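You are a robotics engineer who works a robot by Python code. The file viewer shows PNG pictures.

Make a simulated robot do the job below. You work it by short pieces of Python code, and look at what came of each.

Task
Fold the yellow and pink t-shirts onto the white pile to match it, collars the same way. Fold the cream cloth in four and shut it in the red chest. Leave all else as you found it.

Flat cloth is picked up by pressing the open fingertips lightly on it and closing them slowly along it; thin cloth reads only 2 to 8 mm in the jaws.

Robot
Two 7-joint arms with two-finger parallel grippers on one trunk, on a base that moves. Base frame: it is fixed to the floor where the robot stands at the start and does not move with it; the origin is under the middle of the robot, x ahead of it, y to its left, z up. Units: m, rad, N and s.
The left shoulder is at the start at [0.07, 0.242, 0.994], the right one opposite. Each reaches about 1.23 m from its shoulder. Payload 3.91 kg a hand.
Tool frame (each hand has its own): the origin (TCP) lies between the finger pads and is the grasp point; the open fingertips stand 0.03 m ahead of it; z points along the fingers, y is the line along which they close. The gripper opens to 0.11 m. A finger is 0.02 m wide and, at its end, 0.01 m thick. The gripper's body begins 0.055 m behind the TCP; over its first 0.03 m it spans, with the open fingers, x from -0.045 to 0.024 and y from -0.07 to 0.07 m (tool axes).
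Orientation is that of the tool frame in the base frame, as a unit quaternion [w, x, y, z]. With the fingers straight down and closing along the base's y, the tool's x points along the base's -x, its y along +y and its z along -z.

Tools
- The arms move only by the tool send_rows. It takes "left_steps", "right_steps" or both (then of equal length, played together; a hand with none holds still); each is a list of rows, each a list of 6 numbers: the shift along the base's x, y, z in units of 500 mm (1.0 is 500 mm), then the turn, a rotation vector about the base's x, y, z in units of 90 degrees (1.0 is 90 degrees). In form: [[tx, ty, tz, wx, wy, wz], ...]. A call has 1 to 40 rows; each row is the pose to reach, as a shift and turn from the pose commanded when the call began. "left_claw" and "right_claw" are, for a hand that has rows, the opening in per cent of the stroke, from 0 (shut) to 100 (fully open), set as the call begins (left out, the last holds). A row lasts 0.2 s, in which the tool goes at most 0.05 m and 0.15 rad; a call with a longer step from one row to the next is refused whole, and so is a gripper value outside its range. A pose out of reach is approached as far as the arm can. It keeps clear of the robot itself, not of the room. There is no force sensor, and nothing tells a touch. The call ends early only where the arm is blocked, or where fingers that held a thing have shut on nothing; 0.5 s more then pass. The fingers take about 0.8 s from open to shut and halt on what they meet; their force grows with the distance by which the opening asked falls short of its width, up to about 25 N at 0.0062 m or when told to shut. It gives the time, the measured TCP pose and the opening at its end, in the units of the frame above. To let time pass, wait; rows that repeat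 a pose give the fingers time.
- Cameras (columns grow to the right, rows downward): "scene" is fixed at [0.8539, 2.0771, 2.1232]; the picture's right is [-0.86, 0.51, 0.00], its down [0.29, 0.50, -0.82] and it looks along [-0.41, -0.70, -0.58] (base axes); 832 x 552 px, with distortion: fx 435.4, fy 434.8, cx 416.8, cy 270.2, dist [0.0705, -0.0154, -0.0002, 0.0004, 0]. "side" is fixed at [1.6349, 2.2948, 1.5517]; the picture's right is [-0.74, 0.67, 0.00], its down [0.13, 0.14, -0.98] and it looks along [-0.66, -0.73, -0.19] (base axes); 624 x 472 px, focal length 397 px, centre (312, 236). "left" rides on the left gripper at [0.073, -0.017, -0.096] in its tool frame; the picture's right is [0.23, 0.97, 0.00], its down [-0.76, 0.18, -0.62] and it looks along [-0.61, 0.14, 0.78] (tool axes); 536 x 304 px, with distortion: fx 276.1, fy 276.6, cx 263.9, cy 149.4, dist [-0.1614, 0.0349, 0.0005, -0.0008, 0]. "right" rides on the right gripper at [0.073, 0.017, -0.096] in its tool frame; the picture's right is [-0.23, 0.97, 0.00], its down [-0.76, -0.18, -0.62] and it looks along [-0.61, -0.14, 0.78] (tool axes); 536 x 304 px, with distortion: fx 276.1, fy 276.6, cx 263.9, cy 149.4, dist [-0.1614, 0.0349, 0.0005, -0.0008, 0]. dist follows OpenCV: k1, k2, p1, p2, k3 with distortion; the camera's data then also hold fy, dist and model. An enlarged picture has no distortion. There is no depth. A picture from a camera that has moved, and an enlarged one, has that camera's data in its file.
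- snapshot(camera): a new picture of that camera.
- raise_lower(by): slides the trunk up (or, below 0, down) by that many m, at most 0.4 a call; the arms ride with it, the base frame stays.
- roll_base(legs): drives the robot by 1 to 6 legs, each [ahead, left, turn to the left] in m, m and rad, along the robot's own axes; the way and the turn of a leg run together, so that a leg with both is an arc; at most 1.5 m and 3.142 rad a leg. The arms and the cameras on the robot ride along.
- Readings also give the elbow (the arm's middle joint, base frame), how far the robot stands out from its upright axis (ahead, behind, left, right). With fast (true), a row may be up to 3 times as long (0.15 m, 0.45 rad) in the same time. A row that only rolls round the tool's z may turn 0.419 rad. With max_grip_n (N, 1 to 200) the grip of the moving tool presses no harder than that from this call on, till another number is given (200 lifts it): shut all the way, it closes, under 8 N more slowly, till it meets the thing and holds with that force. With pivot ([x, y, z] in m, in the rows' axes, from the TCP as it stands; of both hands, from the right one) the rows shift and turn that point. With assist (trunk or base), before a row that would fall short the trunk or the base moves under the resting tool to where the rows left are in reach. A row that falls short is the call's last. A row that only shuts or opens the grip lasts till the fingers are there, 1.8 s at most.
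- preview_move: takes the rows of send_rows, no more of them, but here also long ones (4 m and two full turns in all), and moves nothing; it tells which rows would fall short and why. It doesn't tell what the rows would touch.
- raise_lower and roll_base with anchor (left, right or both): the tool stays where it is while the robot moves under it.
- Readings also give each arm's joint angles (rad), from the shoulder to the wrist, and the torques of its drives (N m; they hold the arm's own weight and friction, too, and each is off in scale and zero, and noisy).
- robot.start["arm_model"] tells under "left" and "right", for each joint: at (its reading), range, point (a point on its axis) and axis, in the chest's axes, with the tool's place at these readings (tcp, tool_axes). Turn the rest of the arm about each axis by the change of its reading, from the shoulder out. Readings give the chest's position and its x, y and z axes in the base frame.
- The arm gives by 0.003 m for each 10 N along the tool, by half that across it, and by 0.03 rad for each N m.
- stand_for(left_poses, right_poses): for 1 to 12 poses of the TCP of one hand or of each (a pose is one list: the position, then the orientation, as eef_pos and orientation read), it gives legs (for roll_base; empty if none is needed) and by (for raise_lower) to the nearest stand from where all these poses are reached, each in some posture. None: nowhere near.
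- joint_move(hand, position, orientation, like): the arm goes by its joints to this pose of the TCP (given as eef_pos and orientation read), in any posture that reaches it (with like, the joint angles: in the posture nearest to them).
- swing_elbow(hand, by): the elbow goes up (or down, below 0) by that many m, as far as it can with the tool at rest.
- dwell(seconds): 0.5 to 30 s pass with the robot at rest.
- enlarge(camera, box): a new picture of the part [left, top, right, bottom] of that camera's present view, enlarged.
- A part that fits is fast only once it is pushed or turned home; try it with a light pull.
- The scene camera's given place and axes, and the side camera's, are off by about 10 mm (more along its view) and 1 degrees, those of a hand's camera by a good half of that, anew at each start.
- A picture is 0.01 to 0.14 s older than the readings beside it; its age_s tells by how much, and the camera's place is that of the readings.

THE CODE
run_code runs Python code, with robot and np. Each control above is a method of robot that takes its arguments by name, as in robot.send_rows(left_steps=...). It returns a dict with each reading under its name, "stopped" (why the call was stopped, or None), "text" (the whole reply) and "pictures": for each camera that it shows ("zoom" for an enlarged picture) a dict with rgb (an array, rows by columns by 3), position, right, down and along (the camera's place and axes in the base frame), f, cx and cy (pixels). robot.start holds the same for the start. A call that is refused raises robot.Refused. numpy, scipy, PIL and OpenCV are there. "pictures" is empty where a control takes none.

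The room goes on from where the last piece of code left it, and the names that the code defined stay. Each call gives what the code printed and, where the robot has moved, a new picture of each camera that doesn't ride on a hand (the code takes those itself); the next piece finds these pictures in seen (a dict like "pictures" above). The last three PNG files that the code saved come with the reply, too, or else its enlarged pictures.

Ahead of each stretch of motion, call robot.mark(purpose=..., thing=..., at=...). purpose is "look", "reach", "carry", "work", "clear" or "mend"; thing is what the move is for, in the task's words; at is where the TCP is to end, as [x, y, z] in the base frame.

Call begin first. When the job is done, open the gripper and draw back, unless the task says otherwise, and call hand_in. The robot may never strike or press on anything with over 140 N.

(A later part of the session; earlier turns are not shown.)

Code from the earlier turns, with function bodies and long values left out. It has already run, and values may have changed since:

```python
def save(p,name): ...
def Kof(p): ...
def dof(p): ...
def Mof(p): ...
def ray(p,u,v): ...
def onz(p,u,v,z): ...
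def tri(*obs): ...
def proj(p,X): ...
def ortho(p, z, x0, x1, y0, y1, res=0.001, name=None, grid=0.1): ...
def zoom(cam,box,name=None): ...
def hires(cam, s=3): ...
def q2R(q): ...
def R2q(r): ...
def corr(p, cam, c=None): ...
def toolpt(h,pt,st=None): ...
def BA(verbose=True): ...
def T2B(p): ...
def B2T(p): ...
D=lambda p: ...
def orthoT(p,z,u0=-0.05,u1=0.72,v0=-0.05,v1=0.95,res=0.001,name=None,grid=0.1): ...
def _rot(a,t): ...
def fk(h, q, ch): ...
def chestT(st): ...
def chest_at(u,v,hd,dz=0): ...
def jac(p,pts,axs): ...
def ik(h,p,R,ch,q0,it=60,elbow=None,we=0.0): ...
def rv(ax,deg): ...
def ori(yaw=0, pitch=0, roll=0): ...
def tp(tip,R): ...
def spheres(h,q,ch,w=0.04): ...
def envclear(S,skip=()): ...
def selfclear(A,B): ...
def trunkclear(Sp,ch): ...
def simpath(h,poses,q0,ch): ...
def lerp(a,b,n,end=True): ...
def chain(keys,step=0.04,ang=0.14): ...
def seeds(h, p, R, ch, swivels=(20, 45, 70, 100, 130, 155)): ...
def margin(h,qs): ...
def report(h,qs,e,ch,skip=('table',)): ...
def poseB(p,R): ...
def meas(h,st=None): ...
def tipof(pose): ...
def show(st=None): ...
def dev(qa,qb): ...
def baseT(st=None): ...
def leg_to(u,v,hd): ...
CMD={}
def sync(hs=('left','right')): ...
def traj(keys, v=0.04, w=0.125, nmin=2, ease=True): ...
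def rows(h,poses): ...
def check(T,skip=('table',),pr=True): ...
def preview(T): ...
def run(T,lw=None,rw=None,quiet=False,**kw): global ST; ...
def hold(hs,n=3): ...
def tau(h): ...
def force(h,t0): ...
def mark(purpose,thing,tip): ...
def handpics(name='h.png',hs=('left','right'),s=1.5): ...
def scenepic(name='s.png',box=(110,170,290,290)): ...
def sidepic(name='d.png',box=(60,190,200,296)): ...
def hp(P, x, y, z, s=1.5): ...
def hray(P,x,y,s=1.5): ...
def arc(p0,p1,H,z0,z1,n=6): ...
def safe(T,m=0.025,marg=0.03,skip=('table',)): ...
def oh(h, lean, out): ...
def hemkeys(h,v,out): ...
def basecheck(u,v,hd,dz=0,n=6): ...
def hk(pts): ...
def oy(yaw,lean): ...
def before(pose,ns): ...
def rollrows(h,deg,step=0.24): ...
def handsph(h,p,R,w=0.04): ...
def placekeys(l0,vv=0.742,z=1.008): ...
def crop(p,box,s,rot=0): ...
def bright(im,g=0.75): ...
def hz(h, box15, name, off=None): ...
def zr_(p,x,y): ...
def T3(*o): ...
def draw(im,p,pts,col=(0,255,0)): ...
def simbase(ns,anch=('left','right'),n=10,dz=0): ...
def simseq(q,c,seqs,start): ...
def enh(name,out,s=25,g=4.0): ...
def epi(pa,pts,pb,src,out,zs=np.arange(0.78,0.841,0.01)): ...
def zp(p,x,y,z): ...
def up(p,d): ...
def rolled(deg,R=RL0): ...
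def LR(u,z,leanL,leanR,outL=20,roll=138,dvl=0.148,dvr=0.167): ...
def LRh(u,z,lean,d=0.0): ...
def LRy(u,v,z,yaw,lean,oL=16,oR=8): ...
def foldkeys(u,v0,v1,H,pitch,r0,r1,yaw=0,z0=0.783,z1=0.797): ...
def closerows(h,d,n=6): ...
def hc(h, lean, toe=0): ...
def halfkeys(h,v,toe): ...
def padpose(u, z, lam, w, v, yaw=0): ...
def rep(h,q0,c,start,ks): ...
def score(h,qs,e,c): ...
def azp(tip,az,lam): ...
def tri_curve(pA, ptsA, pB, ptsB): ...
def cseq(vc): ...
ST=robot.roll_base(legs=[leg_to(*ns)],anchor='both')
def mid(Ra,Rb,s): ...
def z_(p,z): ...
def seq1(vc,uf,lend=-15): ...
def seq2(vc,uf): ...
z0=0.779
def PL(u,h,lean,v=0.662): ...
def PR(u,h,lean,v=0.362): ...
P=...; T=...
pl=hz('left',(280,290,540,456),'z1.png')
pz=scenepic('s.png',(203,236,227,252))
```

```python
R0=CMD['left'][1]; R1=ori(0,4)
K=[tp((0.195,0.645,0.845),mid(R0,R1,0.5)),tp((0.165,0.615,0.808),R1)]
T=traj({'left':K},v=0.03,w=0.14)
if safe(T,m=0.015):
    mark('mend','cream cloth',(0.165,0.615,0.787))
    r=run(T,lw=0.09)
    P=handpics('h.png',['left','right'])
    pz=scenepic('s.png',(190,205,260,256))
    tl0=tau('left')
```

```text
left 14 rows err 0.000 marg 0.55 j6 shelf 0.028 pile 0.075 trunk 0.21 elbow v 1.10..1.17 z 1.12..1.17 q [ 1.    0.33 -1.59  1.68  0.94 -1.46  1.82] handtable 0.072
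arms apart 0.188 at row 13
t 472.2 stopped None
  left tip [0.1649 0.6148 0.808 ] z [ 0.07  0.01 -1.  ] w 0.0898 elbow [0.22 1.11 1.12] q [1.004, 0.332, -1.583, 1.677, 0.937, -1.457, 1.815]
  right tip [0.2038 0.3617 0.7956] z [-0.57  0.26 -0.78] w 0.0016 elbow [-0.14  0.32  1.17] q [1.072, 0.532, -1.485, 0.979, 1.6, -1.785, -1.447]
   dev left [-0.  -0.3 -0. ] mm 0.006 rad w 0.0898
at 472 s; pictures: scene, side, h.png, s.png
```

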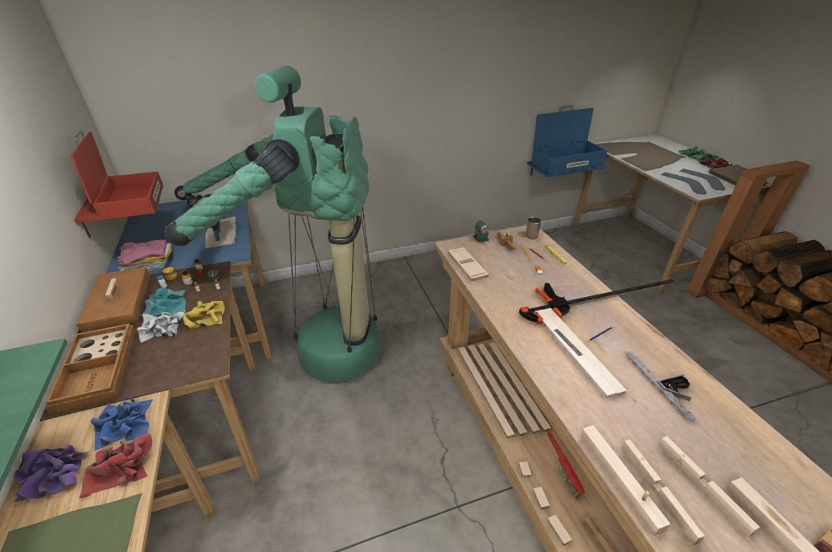

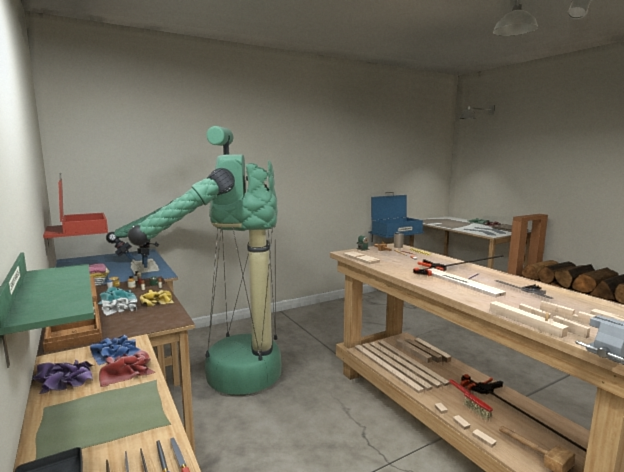

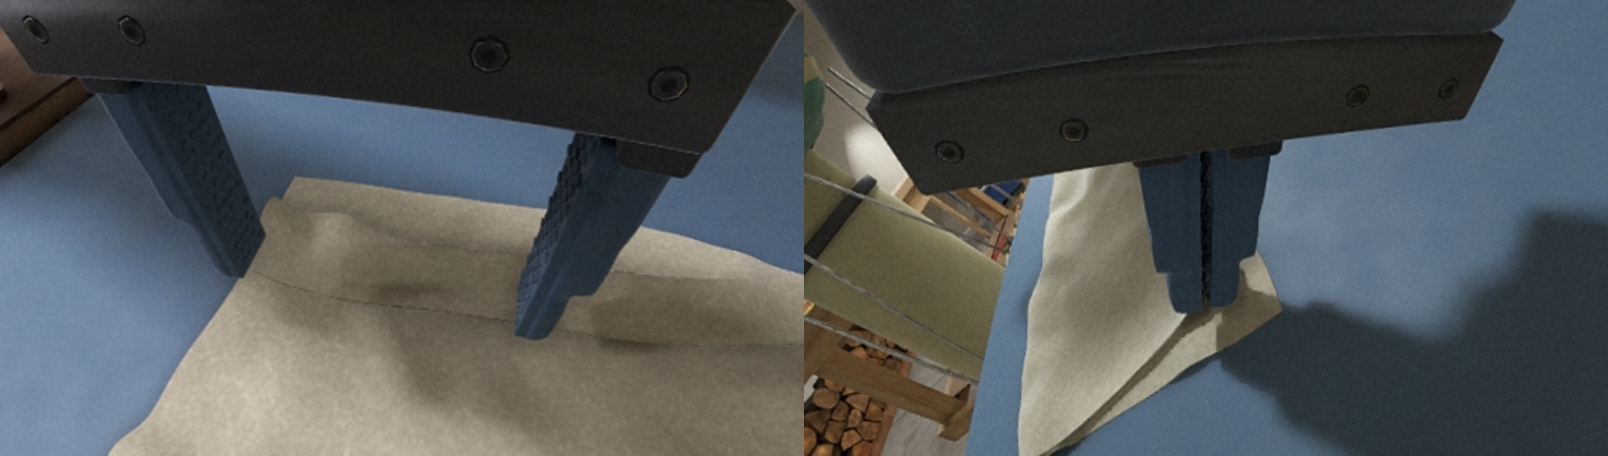

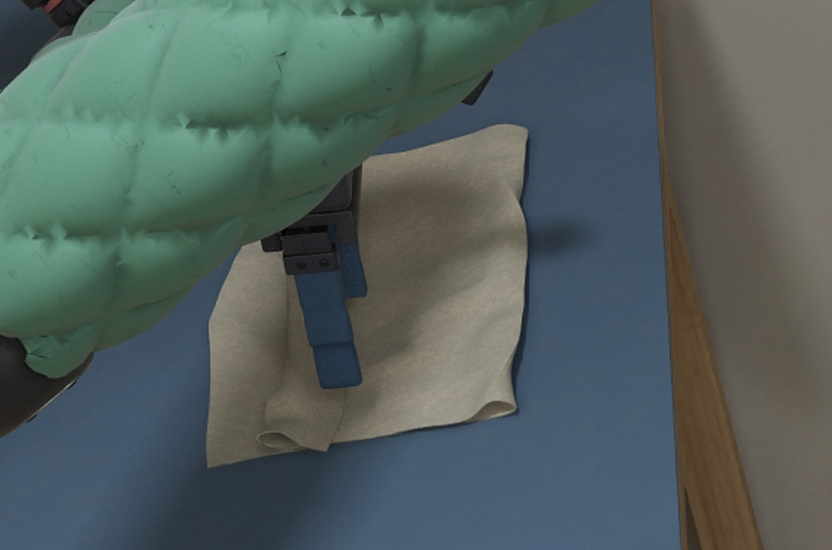

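```python
pl2=hz('left',(220,160,804,400),'z1.png')
enh('z1.png','z2.png',s=20,g=5)
```

```text
at 472 s; pictures: z1.png, z2.png
```

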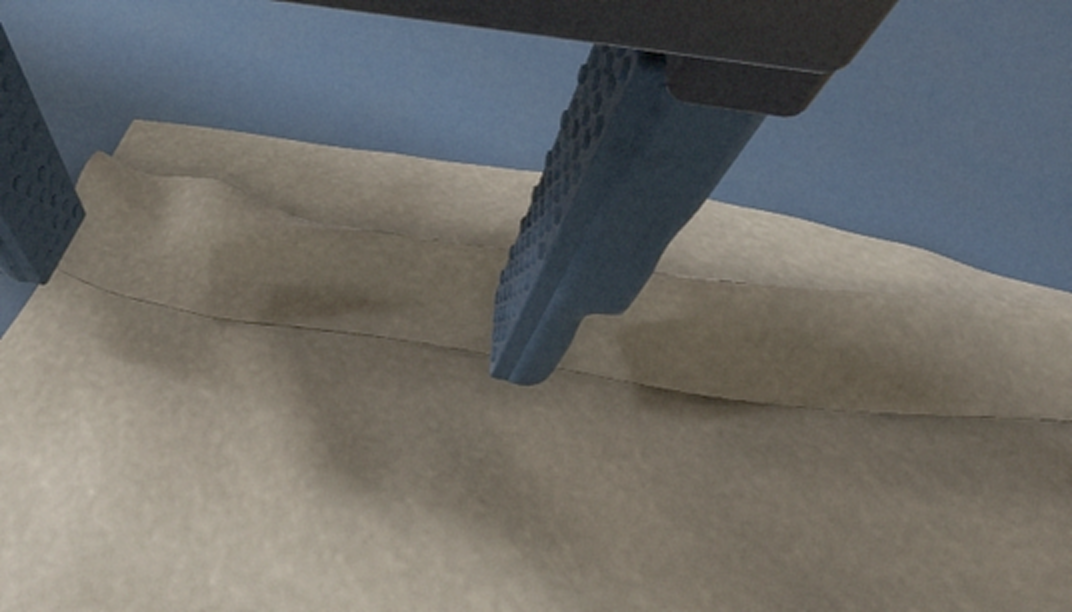

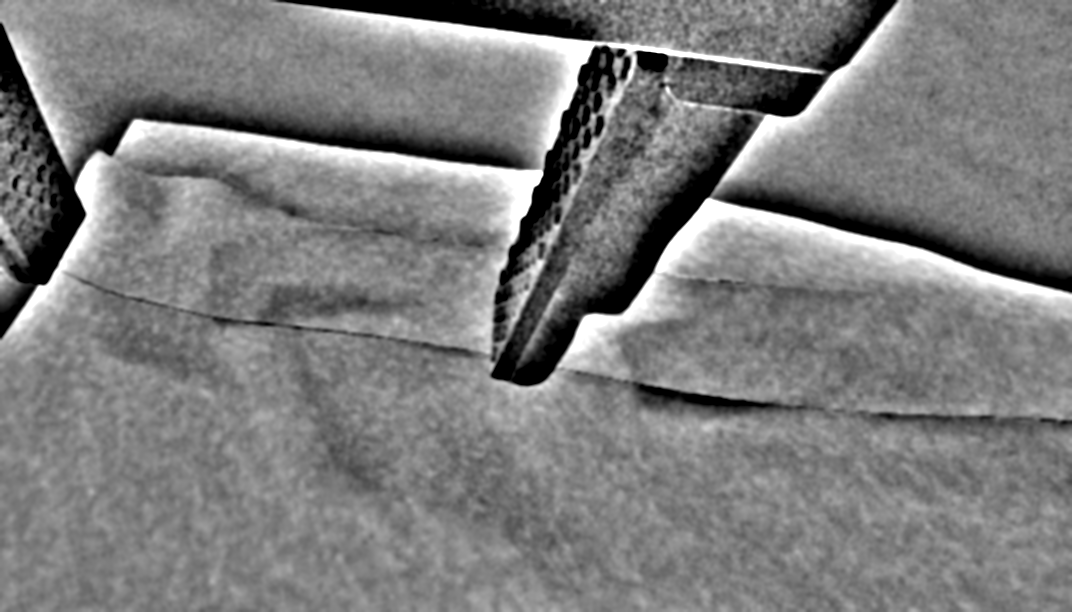

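```python
A=[zr_(pl2,x,y)[1:] for x,y in [(100,152),(150,176),(215,178),(290,212),(400,235)]]
Bp=[zr_(pl,x,y)[1:] for x,y in [(358,300),(390,240),(415,170),(440,105),(490,20),(510,-40)]]
for o in tri_curve(pl2,A,pl,Bp): print(o)
print('free edge on z=.783',[zp(pl2,x,y,0.783) for x,y in [(65,272),(215,318),(400,340),(560,368),(700,396),(900,413),(1070,421)]])
print('apex on z=.787',[zp(pl2,x,y,0.787) for x,y in [(400,235),(490,246),(700,278),(850,290)]])
A=[zr_(pl2,x,y)[1:] for x,y in [(65,272),(140,300),(215,318)]]
for o in tri_curve(pl2,A,pz,[(329,451),(336,428),(343,405),(346,390)]): print(o)
A=[zr_(pl2,x,y)[1:] for x,y in [(290,212),(400,235),(490,246),(700,278),(850,290)]]
for o in tri_curve(pl2,A,pz,[(268,402),(283,385),(288,350),(288,300),(286,270)]): print(o)
```

```text
[(array([0.2095, 0.6776, 0.791 ]), np.float64(-0.0003))]
[(array([0.2072, 0.6624, 0.7871]), np.float64(0.0001))]
[(array([0.2057, 0.6423, 0.7924]), np.float64(0.0001))]
[(array([0.2031, 0.6211, 0.787 ]), np.float64(0.0008))]
[(array([0.2097, 0.5917, 0.778 ]), np.float64(0.0224))]
free edge on z=.783 [array([0.1739, 0.6723, 0.783 ]), array([0.1695, 0.6311, 0.783 ]), array([0.1735, 0.5872, 0.783 ]), array([0.1745, 0.5509, 0.783 ]), array([0.1744, 0.521 , 0.783 ]), array([0.18  , 0.4793, 0.783 ]), array([0.1862, 0.4442, 0.783 ])]
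apex on z=.787 [array([0.2019, 0.5916, 0.787 ]), array([0.2035, 0.5687, 0.787 ]), array([0.2049, 0.518 , 0.787 ]), array([0.2094, 0.483 , 0.787 ])]
[(array([0.1625, 0.6611, 0.8012]), np.float64(0.0))]
[(array([0.1668, 0.6479, 0.7888]), np.float64(0.0))]
[(array([0.1682, 0.6304, 0.7852]), np.float64(0.001))]
[(array([0.1964, 0.6193, 0.7947]), np.float64(0.0))]
[(array([0.1963, 0.5914, 0.7935]), np.float64(0.0003))]
[(array([0.1968, 0.5699, 0.7946]), np.float64(0.0004))]
[(array([0.1988, 0.5217, 0.7939]), np.float64(0.0001))]
[(array([0.2049, 0.4871, 0.792 ]), np.float64(0.0049))]
at 472 s; pictures: none, as the robot has not moved
```

```python
K=[tp((0.170,0.615,0.790),R1),tp((0.180,0.615,0.7862),R1),tp((0.200,0.615,0.786),R1),tp((0.222,0.615,0.786),R1)]
T=traj({'left':K},v=0.008,w=0.1)
if safe(T,m=0.015):
    r=run(T); print(force('left',tl0))
    P=handpics('h.png',['left','right'])
    pz=scenepic('s.png',(190,205,260,256))
```

```text
left 11 rows err 0.000 marg 0.56 j6 shelf 0.101 pile 0.120 trunk 0.21 elbow v 1.10..1.10 z 1.11..1.12 q [ 1.01  0.34 -1.57  1.56  0.96 -1.4   1.71] handtable 0.050
arms apart 0.170 at row 10
t 474.7 stopped None
  left tip [0.2214 0.6147 0.7861] z [ 0.07  0.01 -1.  ] w 0.0898 elbow [0.23 1.11 1.12] q [1.007, 0.335, -1.571, 1.562, 0.956, -1.398, 1.709]
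  right tip [0.2038 0.3617 0.7956] z [-0.57  0.26 -0.78] w 0.0016 elbow [-0.14  0.32  1.17] q [1.072, 0.534, -1.485, 0.979, 1.6, -1.785, -1.447]
   dev left [-0.6 -0.5  0.1] mm 0.006 rad w 0.0898
[-0.2045 -0.7486 -1.4844]
at 475 s; pictures: scene, side, h.png, s.png
```

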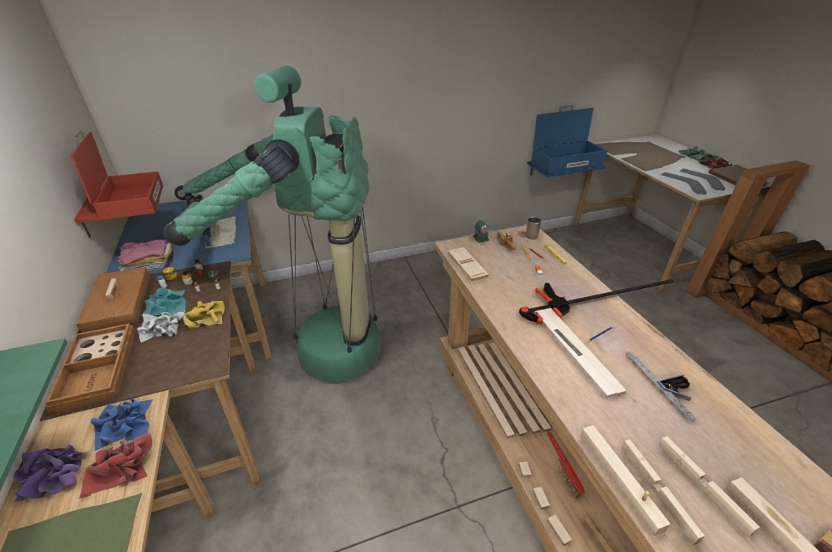

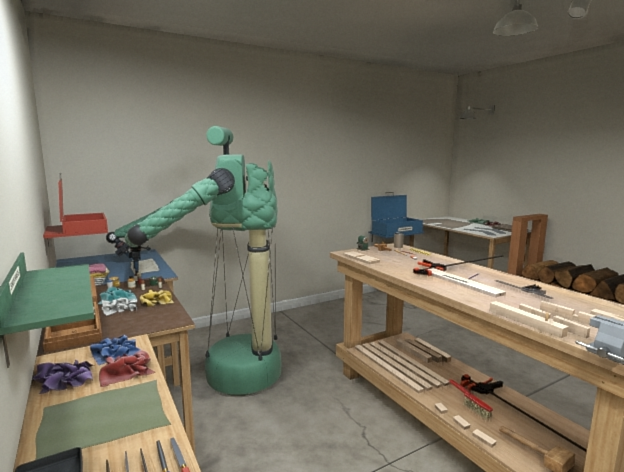

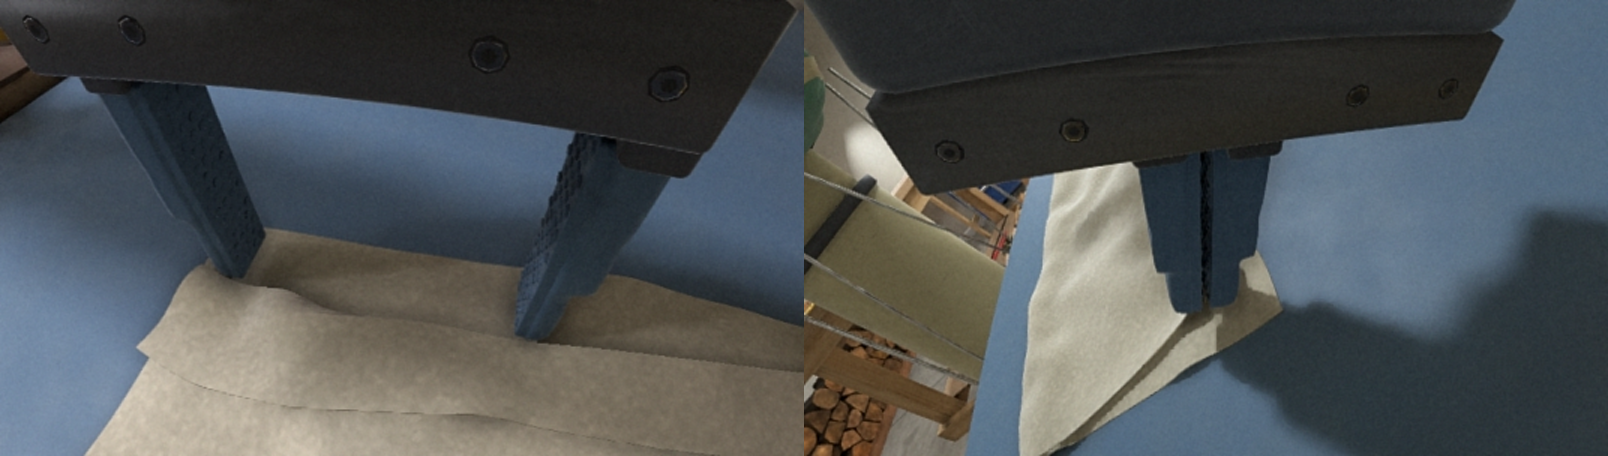

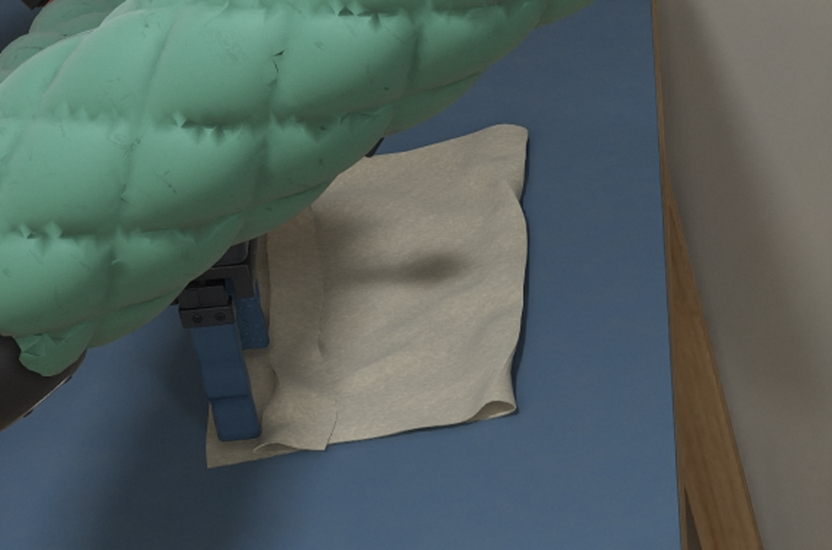

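```python
vm=0.512
c=chestT(ST); q0={h:np.array(ST[h+'_joint angles']) for h in('left','right')}
for pr_,pl_ in [(40,0),(40,-10),(45,-5),(35,-10)]:
    RRp=ori(0,pr_); RLq=ori(0,pl_); Rr0=CMD['right'][1]
    S={'right':[PR(0.225,0.04,-30),tp((0.17,0.39,0.87),mid(Rr0,RRp,0.45)),tp((0.09,vm,0.82),RRp),tp((0.105,vm,0.786),RRp)],
       'left':[tp((0.23,0.61,0.82),R1),tp((0.20,vm,0.82),RLq),tp((0.188,vm,0.785),RLq)]}
    print(pr_,pl_); q1=simseq(q0,c,S,CMD)
    S2={'right':[tp((0.105,vm,0.98),RRp),tp((0.105,vm+0.05,0.94),ori(0,pr_,-15)),tp((0.105,vm+0.17,0.80),ori(0,pr_,-45))],
        'left':[tp((0.21,vm,0.98),RLq),tp((0.21,vm+0.05,0.94),ori(0,pl_,-15)),tp((0.21,vm+0.17,0.80),ori(0,pl_,-45))]}
    simseq(q1,c,S2,{h:S[h][-1] for h in S})
    S2={'right':[tp((0.105,vm+0.08,0.98),RRp),tp((0.105,vm+0.05,0.94),ori(0,pr_,15)),tp((0.105,vm-0.08,0.80),ori(0,pr_,40))],
        'left':[tp((0.21,vm+0.08,0.98),RLq),tp((0.21,vm+0.05,0.94),ori(0,pl_,15)),tp((0.21,vm-0.08,0.80),ori(0,pl_,40))]}
    simseq(q1,c,S2,{h:S[h][-1] for h in S})
```

```text
40 0
   right err 0.000 marg 0.22 j6 shelf 0.136 rwall 0.150 trunk 0.24 elbow v 0.21..0.32 z 1.09..1.20 q [ 0.44  0.94 -1.15  2.    0.25 -0.8   0.86]
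   left err 0.000 marg 0.54 j2 shelf 0.091 pile 0.116 trunk 0.18 elbow v 1.00..1.10 z 1.11..1.13 q [ 1.01  0.14 -1.55  1.34  1.03 -1.4   1.67]
   apart 0.019
   right err 0.000 marg 0.22 j4 brown 0.111 bottles 0.142 trunk 0.17 elbow v 0.22..0.38 z 0.98..1.17 q [ 0.52  0.55 -1.5   2.   -0.43 -1.67  0.72]
   left err 0.000 marg 0.40 j6 bottles 0.052 shelf 0.078 trunk 0.18 elbow v 1.00..1.32 z 1.07..1.19 q [ 0.71  0.69 -1.36  1.82  0.88 -0.6   1.53]
   apart 0.036
   right err 0.000 marg 0.18 j4 rwall 0.153 shelf 0.289 trunk 0.26 elbow v 0.22..0.26 z 1.09..1.18 q [ 0.54  1.08 -1.19  1.75  1.95 -0.36 -0.23]
   left err 0.249 marg 0.02 j4 shelf 0.075 pile 0.078 trunk 0.11 elbow v 0.77..1.09 z 1.11..1.19 q [ 1.04 -0.38 -1.76  0.05  1.12 -1.75  1.07]
   apart 0.169
40 -10
   right err 0.000 marg 0.22 j6 shelf 0.136 rwall 0.150 trunk 0.24 elbow v 0.21..0.32 z 1.09..1.20 q [ 0.44  0.94 -1.15  2.    0.25 -0.8   0.86]
   left err 0.000 marg 0.53 j2 shelf 0.087 pile 0.116 trunk 0.18 elbow v 1.00..1.10 z 1.10..1.13 q [ 0.99  0.13 -1.49  1.27  1.19 -1.4   1.55]
   apart 0.047
   right err 0.000 marg 0.22 j4 brown 0.111 bottles 0.142 trunk 0.17 elbow v 0.22..0.38 z 0.98..1.17 q [ 0.52  0.55 -1.5   2.   -0.43 -1.67  0.72]
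   left err 0.000 marg 0.40 j6 bottles 0.049 shelf 0.065 trunk 0.18 elbow v 1.00..1.32 z 1.06..1.19 q [ 0.67  0.67 -1.26  1.75  1.26 -0.69  1.15]
   apart 0.065
   right err 0.000 marg 0.18 j4 rwall 0.153 shelf 0.289 trunk 0.26 elbow v 0.22..0.26 z 1.09..1.18 q [ 0.54  1.08 -1.19  1.75  1.95 -0.36 -0.23]
   left err 0.214 marg 0.02 j2 shelf 0.061 pile 0.113 trunk 0.12 elbow v 0.76..1.09 z 1.10..1.19 q [ 1.09 -0.38 -1.71  0.09  1.27 -1.87  1.19]
   apart 0.166
45 -5
   right err 0.000 marg 0.22 j6 shelf 0.136 rwall 0.150 trunk 0.24 elbow v 0.21..0.32 z 1.08..1.19 q [ 0.34  0.93 -1.06  2.    0.15 -0.74  0.88]
   left err 0.000 marg 0.54 j2 shelf 0.090 pile 0.116 trunk 0.18 elbow v 1.00..1.10 z 1.11..1.13 q [ 1.    0.14 -1.52  1.31  1.11 -1.4   1.61]
   apart 0.042
   right err 0.000 marg 0.22 j4 brown 0.116 bottles 0.151 trunk 0.16 elbow v 0.23..0.39 z 0.97..1.16 q [ 0.42  0.56 -1.4   2.01 -0.55 -1.55  0.66]
   left err 0.000 marg 0.40 j6 bottles 0.051 shelf 0.072 trunk 0.18 elbow v 1.00..1.32 z 1.07..1.19 q [ 0.7   0.68 -1.32  1.78  1.09 -0.63  1.33]
   apart 0.060
   right err 0.000 marg 0.17 j4 rwall 0.149 shelf 0.298 trunk 0.25 elbow v 0.21..0.28 z 1.08..1.19 q [ 0.52  1.09 -1.2   1.77  2.05 -0.25 -0.33]
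   left err 0.089 marg 0.02 j2 shelf 0.068 bottles 0.149 trunk 0.12 elbow v 0.76..1.09 z 1.11..1.19 q [ 1.09 -0.38 -1.72  0.33  1.23 -1.88  1.31]
   apart 0.082
35 -10
   right err 0.000 marg 0.22 j6 shelf 0.136 rwall 0.151 trunk 0.24 elbow v 0.21..0.32 z 1.11..1.20 q [ 0.53  0.94 -1.23  2.    0.36 -0.87  0.84]
   left err 0.000 marg 0.53 j2 shelf 0.087 pile 0.116 trunk 0.18 elbow v 1.00..1.10 z 1.10..1.13 q [ 0.99  0.13 -1.49  1.27  1.19 -1.4   1.55]
   apart 0.037
   right err 0.000 marg 0.23 j4 brown 0.106 bottles 0.134 trunk 0.18 elbow v 0.21..0.38 z 1.00..1.19 q [ 0.62  0.52 -1.58  1.99 -0.3  -1.77  0.78]
   left err 0.000 marg 0.40 j6 bottles 0.049 shelf 0.065 trunk 0.18 elbow v 1.00..1.32 z 1.06..1.19 q [ 0.67  0.67 -1.26  1.75  1.26 -0.69  1.15]
   apart 0.055
   right err 0.000 marg 0.19 j4 rwall 0.154 shelf 0.279 trunk 0.26 elbow v 0.22..0.25 z 1.11..1.18 q [ 0.56  1.07 -1.17  1.74  1.9  -0.47 -0.17]
   left err 0.214 marg 0.02 j2 shelf 0.061 pile 0.113 trunk 0.12 elbow v 0.76..1.09 z 1.10..1.19 q [ 1.09 -0.38 -1.71  0.09  1.27 -1.87  1.19]
   apart 0.161
at 475 s; pictures: none, as the robot has not moved
```

```python
RRp=ori(0,40); RLq=ori(0,-10); Rr0=CMD['right'][1]
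mark('clear','cream cloth',(0.232,0.358,z0+0.04))
T=traj({'right':[PR(0.208,0.024,-36),PR(0.222,0.030,-34,0.360),PR(0.236,0.048,-28,0.356)],
        'left':[tp((0.223,0.615,0.797),R1),tp((0.223,0.613,0.812),R1),tp((0.220,0.605,0.825),R1)]},v=0.012,w=0.08,nmin=5)
if safe(T,m=0.015):
    r=run(T,rw=0.03,quiet=True)
    P0=handpics('h0.png',['left','right'])
    mark('reach','cream cloth',(0.095,vm,0.815))
    T=traj({'right':[tp((0.165,0.375,0.875),mid(CMD['right'][1],RRp,0.45)),tp((0.085,0.46,0.845),mid(CMD['right'][1],RRp,0.9)),tp((0.088,vm,0.815),RRp)],
            'left':[tp((0.215,0.595,0.828),R1),tp((0.205,0.55,0.825),mid(R1,RLq,0.7)),tp((0.195,vm,0.815),RLq)]},v=0.035,w=0.13)
    if safe(T,m=0.015):
        r=run(T,rw=0.05,lw=0.08)
        P=handpics('h.png',['left','right'])
        pz=scenepic('s.png',(190,205,260,256))
        tl0=tau('left'); tr0=tau('right')
```

```text
left 7 rows err 0.000 marg 0.56 j6 shelf 0.096 pile 0.121 trunk 0.21 elbow v 1.10..1.11 z 1.12..1.13 q [ 1.04  0.33 -1.55  1.6   0.99 -1.45  1.73] handtable 0.054
right 7 rows err 0.000 marg 0.21 j6 shelf 0.133 rwall 0.229 trunk 0.24 elbow v 0.30..0.32 z 1.17..1.19 q [ 1.1   0.56 -1.45  1.03  1.59 -1.72 -1.46] handtable 0.046
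arms apart 0.172 at row 0
   dev right [ 0.2 -0.1  0.9] mm 0.003 rad w 0.0297
   dev left [-0.6 -0.2  0.1] mm 0.006 rad w 0.0898
left 17 rows err 0.000 marg 0.55 j2 shelf 0.089 pile 0.130 trunk 0.18 elbow v 1.01..1.10 z 1.12..1.13 q [ 1.02  0.15 -1.47  1.32  1.21 -1.44  1.57] handtable 0.078
right 17 rows err 0.000 marg 0.32 j6 shelf 0.136 rwall 0.137 trunk 0.25 elbow v 0.20..0.29 z 1.12..1.22 q [ 0.46  0.99 -1.16  2.09  0.27 -0.84  0.89] handtable 0.066
arms apart 0.059 at row 14
t 480.4 stopped None
  left tip [0.1941 0.5114 0.8153] z [-0.17  0.01 -0.98] w 0.0797 elbow [0.2  1.01 1.12] q [1.014, 0.15, -1.468, 1.316, 1.204, -1.445, 1.566]
  right tip [0.0874 0.5123 0.8167] z [ 0.64  0.   -0.76] w 0.0497 elbow [-0.47  0.26  1.11] q [0.421, 0.981, -1.115, 2.087, 0.267, -0.852, 0.857]
   dev right [-0.6  0.3  1.6] mm 0.002 rad w 0.0497
   dev left [-0.9 -0.8  0.3] mm 0.006 rad w 0.0797
at 480 s; pictures: scene, side, h0.png, h.png, s.png
```

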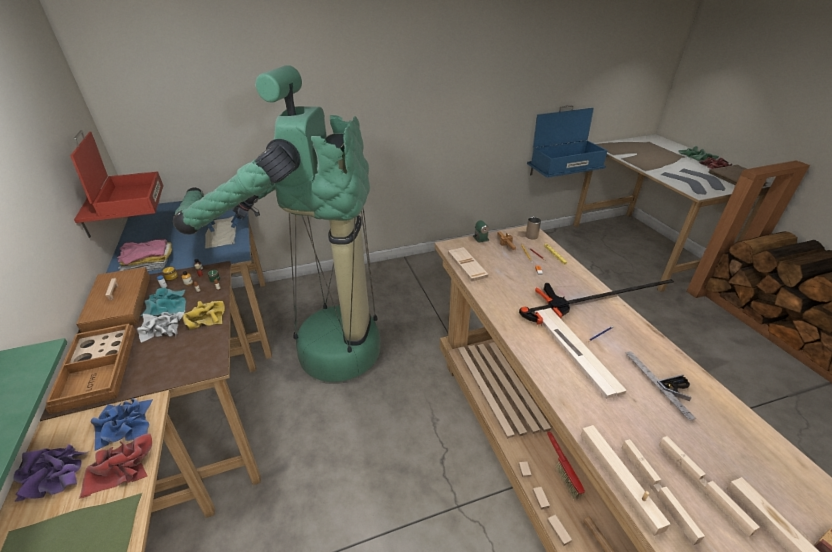

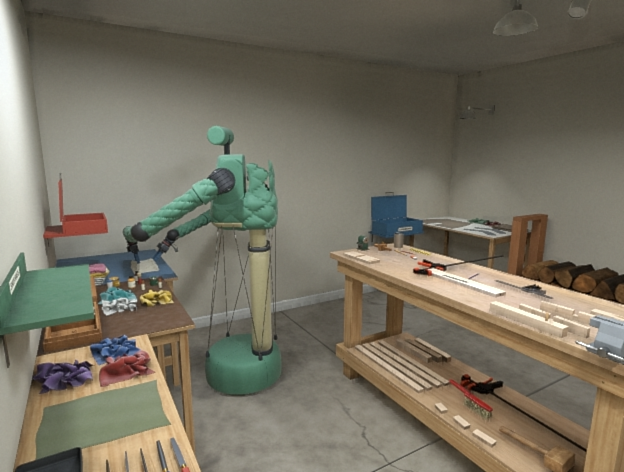

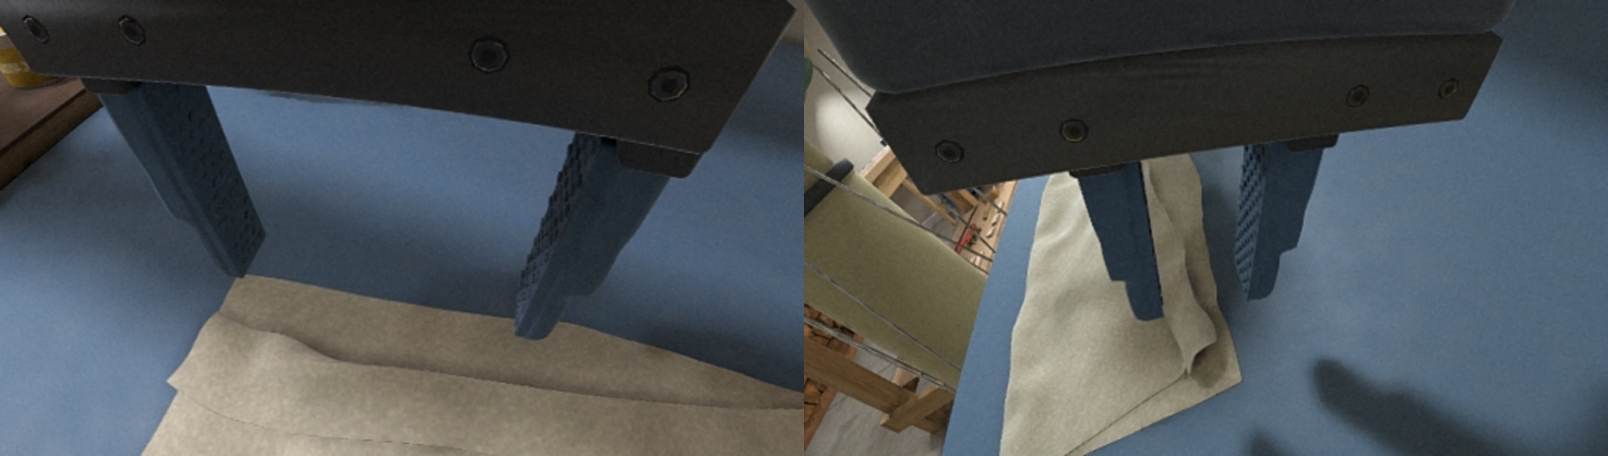

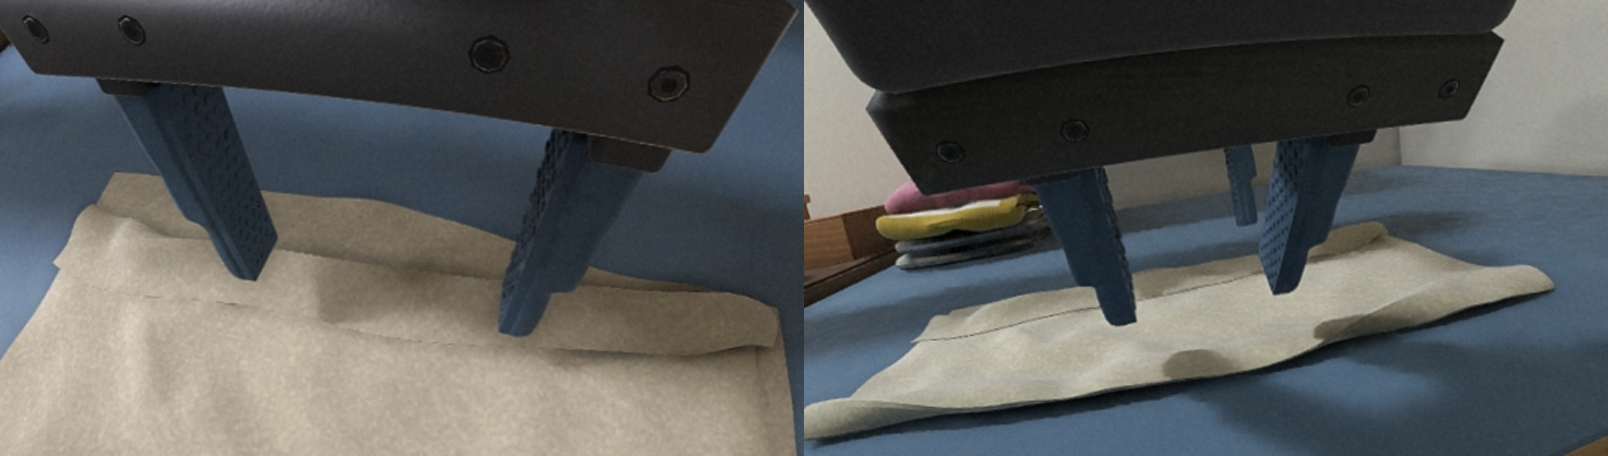

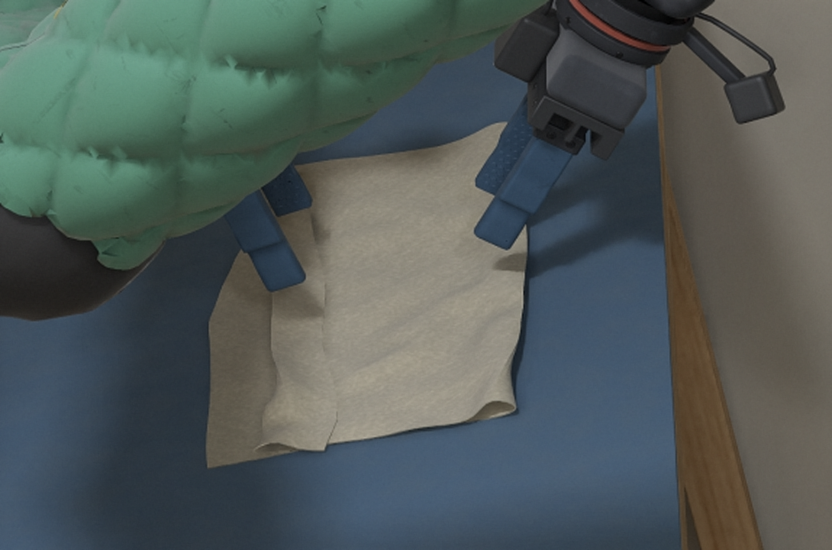

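```python
print('free',[hp(P,x,y,0.783) for x,y in [(150,297),(240,307),(330,322),(440,342),(560,352),(680,355),(770,347)]])
print('apex',[hp(P,x,y,0.787) for x,y in [(150,238),(320,256),(440,272),(620,291),(730,294)]])
print('far',[hp(P,x,y,0.779) for x,y in [(116,173),(372,199),(510,238),(620,275),(778,306)]])
print('near fold',[hp(P,x,y,0.781) for x,y in [(810,438),(1000,410),(1150,385),(1290,362),(1400,325),(1553,288)]])
```

```text
free [array([0.1763, 0.6153, 0.783 ]), array([0.182 , 0.5717, 0.783 ]), array([0.1845, 0.5327, 0.783 ]), array([0.1857, 0.4891, 0.783 ]), array([0.1903, 0.4439, 0.783 ]), array([0.1968, 0.396 , 0.783 ]), array([0.2058, 0.3557, 0.783 ])]
apex [array([0.2016, 0.6269, 0.787 ]), array([0.2095, 0.544 , 0.787 ]), array([0.2123, 0.4942, 0.787 ]), array([0.2176, 0.4223, 0.787 ]), array([0.2245, 0.3741, 0.787 ])]
far [array([0.237 , 0.6789, 0.779 ]), array([0.2457, 0.5321, 0.779 ]), array([0.2374, 0.4674, 0.779 ]), array([0.2287, 0.4189, 0.779 ]), array([0.2266, 0.3451, 0.779 ])]
near fold [array([0.0874, 0.683 , 0.781 ]), array([0.0861, 0.5997, 0.781 ]), array([0.084 , 0.5392, 0.781 ]), array([0.0776, 0.4839, 0.781 ]), array([0.0834, 0.4299, 0.781 ]), array([0.0752, 0.3458, 0.781 ])]
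at 480 s; pictures: none, as the robot has not moved
```

```python
mark('mend','cream cloth',(0.185,vm,0.784))
T=traj({'right':[tp((0.103,vm,0.797),RRp),tp((0.110,vm,0.7865),RRp)],
        'left':[tp((0.186,vm,0.797),RLq),tp((0.185,vm,0.7845),RLq)]},v=0.01,nmin=5)
if safe(T,m=0.015):
    r=run(T); print(force('left',tl0),force('right',tr0))
    P=handpics('h.png',['left','right'])
```

```text
left 6 rows err 0.000 marg 0.54 j2 shelf 0.097 bottles 0.148 trunk 0.18 elbow v 1.00..1.01 z 1.10..1.12 q [ 0.99  0.14 -1.48  1.29  1.19 -1.41  1.56] handtable 0.048
right 6 rows err 0.000 marg 0.44 j4 rwall 0.194 pile 0.321 trunk 0.26 elbow v 0.26..0.27 z 1.09..1.11 q [ 0.43  0.93 -1.13  2.    0.27 -0.82  0.84] handtable 0.038
arms apart 0.039 at row 5
t 482.1 stopped None
  left tip [0.1841 0.5123 0.7849] z [-0.17  0.01 -0.98] w 0.0799 elbow [0.19 1.01 1.11] q [0.991, 0.14, -1.492, 1.29, 1.19, -1.407, 1.564]
  right tip [0.1098 0.5119 0.7881] z [ 0.64  0.   -0.76] w 0.0497 elbow [-0.45  0.27  1.09] q [0.44, 0.932, -1.138, 2.007, 0.262, -0.82, 0.845]
   dev right [-0.3 -0.1  1.5] mm 0.002 rad w 0.0497
   dev left [-0.9  0.2  0.4] mm 0.005 rad w 0.0799
[-0.0772  1.5686  1.1737] [-2.7449 -1.138   2.6284]
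at 482 s; pictures: scene, side, h.png
```

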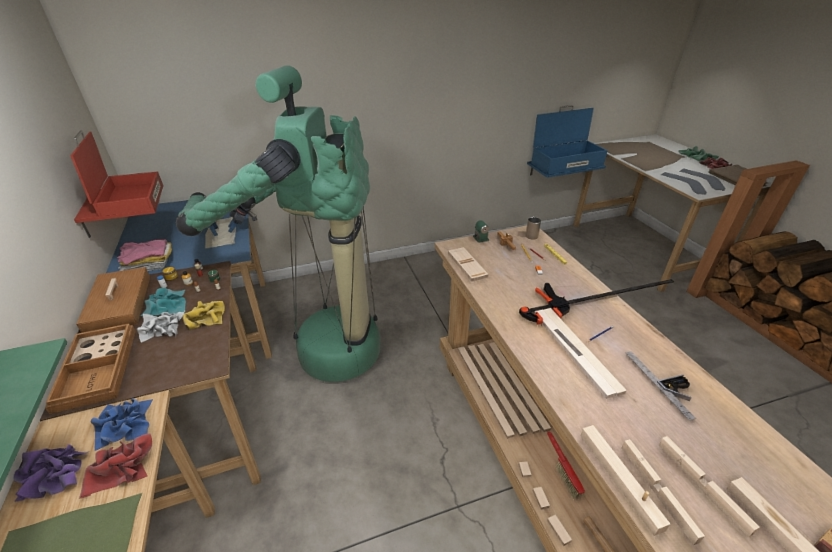

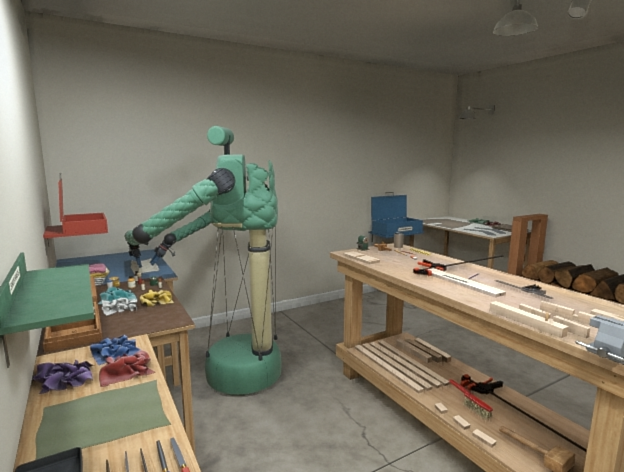

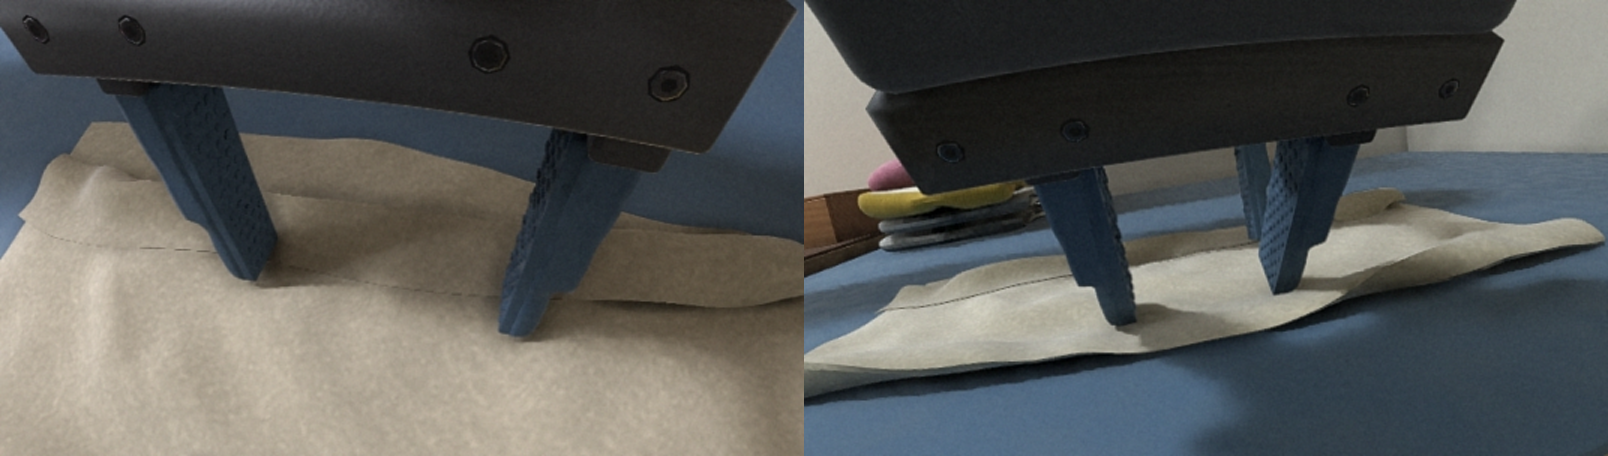

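```python
T=traj({'right':[tp((0.110,vm,0.7845),RRp)],'left':[tp((0.186,vm,0.7838),RLq)]},v=0.01,nmin=2)
r=run(T,quiet=True); print(force('left',tl0),force('right',tr0))
T=traj({'left':[tp((0.216,vm,0.7838),RLq)]},v=0.007,nmin=4)
r=run(T,quiet=True); print(force('left',tl0),force('right',tr0))
P=handpics('h.png',['left','right'])
pz=scenepic('s.png',(190,205,260,256))
```

```text
dev right [-0.5  0.1  3.3] mm 0.004 rad w 0.0497
   dev left [-0.5 -0.3  0.3] mm 0.006 rad w 0.0797
[0.6492 0.5702 2.6204] [-0.7601 -0.4124  6.0439]
   dev left [-0.2 -0.1  0.2] mm 0.005 rad w 0.0797
[-0.2094 -0.0115 -0.4123] [-0.9076 -0.805   5.4815]
at 485 s; pictures: scene, side, h.png, s.png
```

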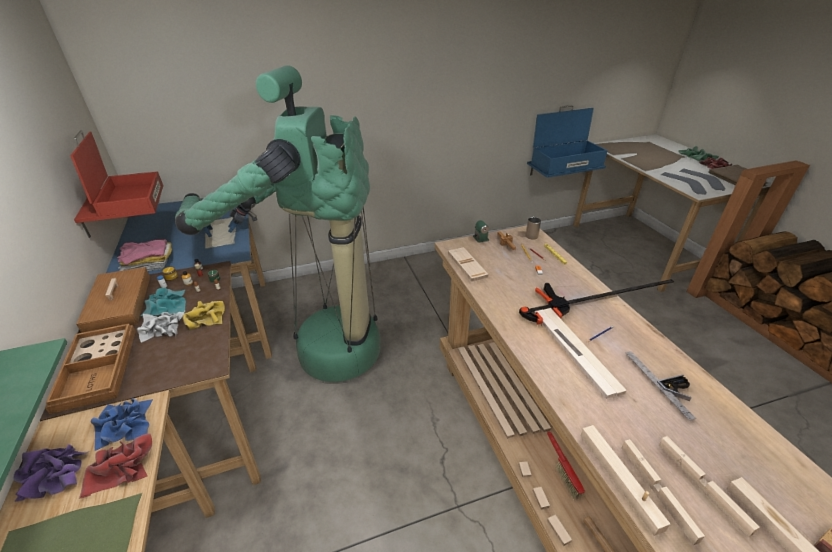

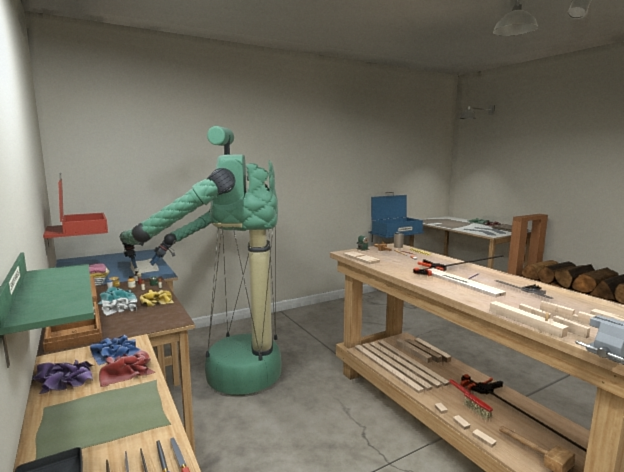

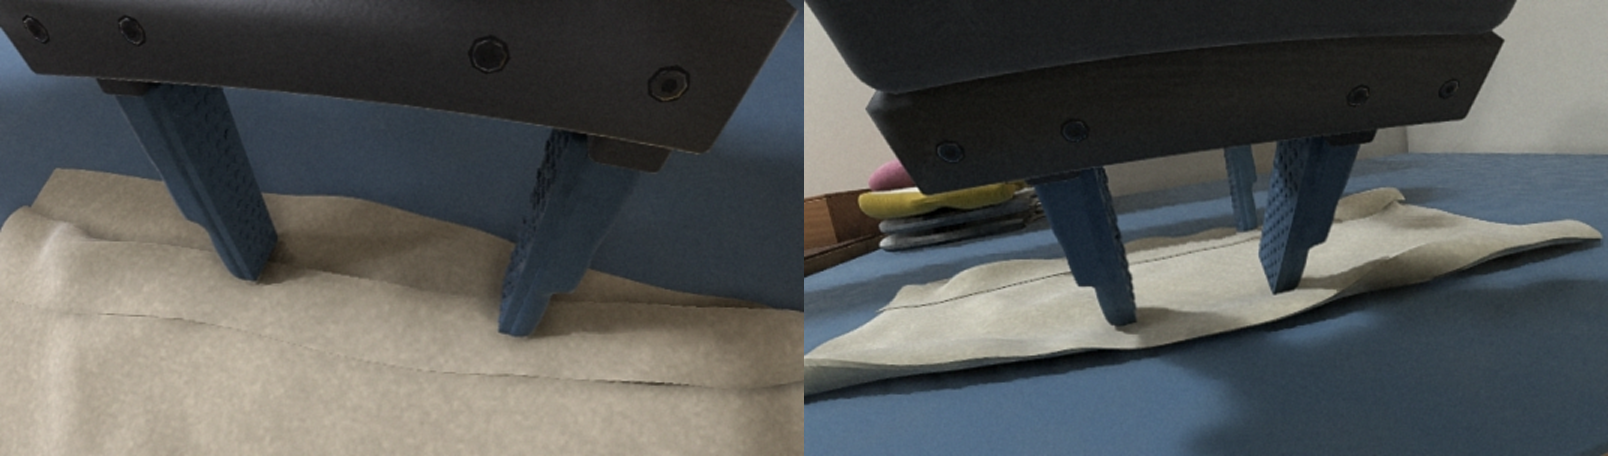

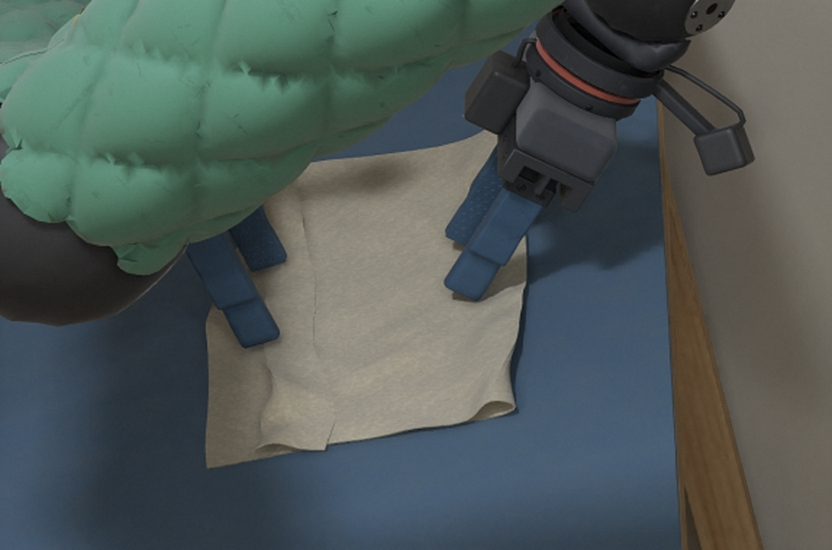

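```python
print('free',[hp(P,x,y,0.782) for x,y in [(150,316),(240,333),(330,354),(440,372),(560,378),(680,384)]])
T=traj({'left':[tp((0.214,vm,0.795),RLq),tp((0.192,vm,0.795),RLq),tp((0.188,vm,0.7820),RLq)]},v=0.012,nmin=4)
r=run(T,quiet=True); print(force('left',tl0),force('right',tr0))
P=handpics('h.png',['left','right'])
```

```text
free [array([0.186 , 0.5874, 0.782 ]), array([0.1887, 0.5524, 0.782 ]), array([0.1892, 0.5214, 0.782 ]), array([0.191 , 0.4875, 0.782 ]), array([0.1959, 0.4521, 0.782 ]), array([0.1999, 0.4144, 0.782 ])]
   dev left [-0.4 -0.1  1.8] mm 0.003 rad w 0.0797
[1.2348 1.0216 5.595 ] [-2.9345 -1.2778  7.0658]
at 486 s; pictures: scene, side, h.png
```

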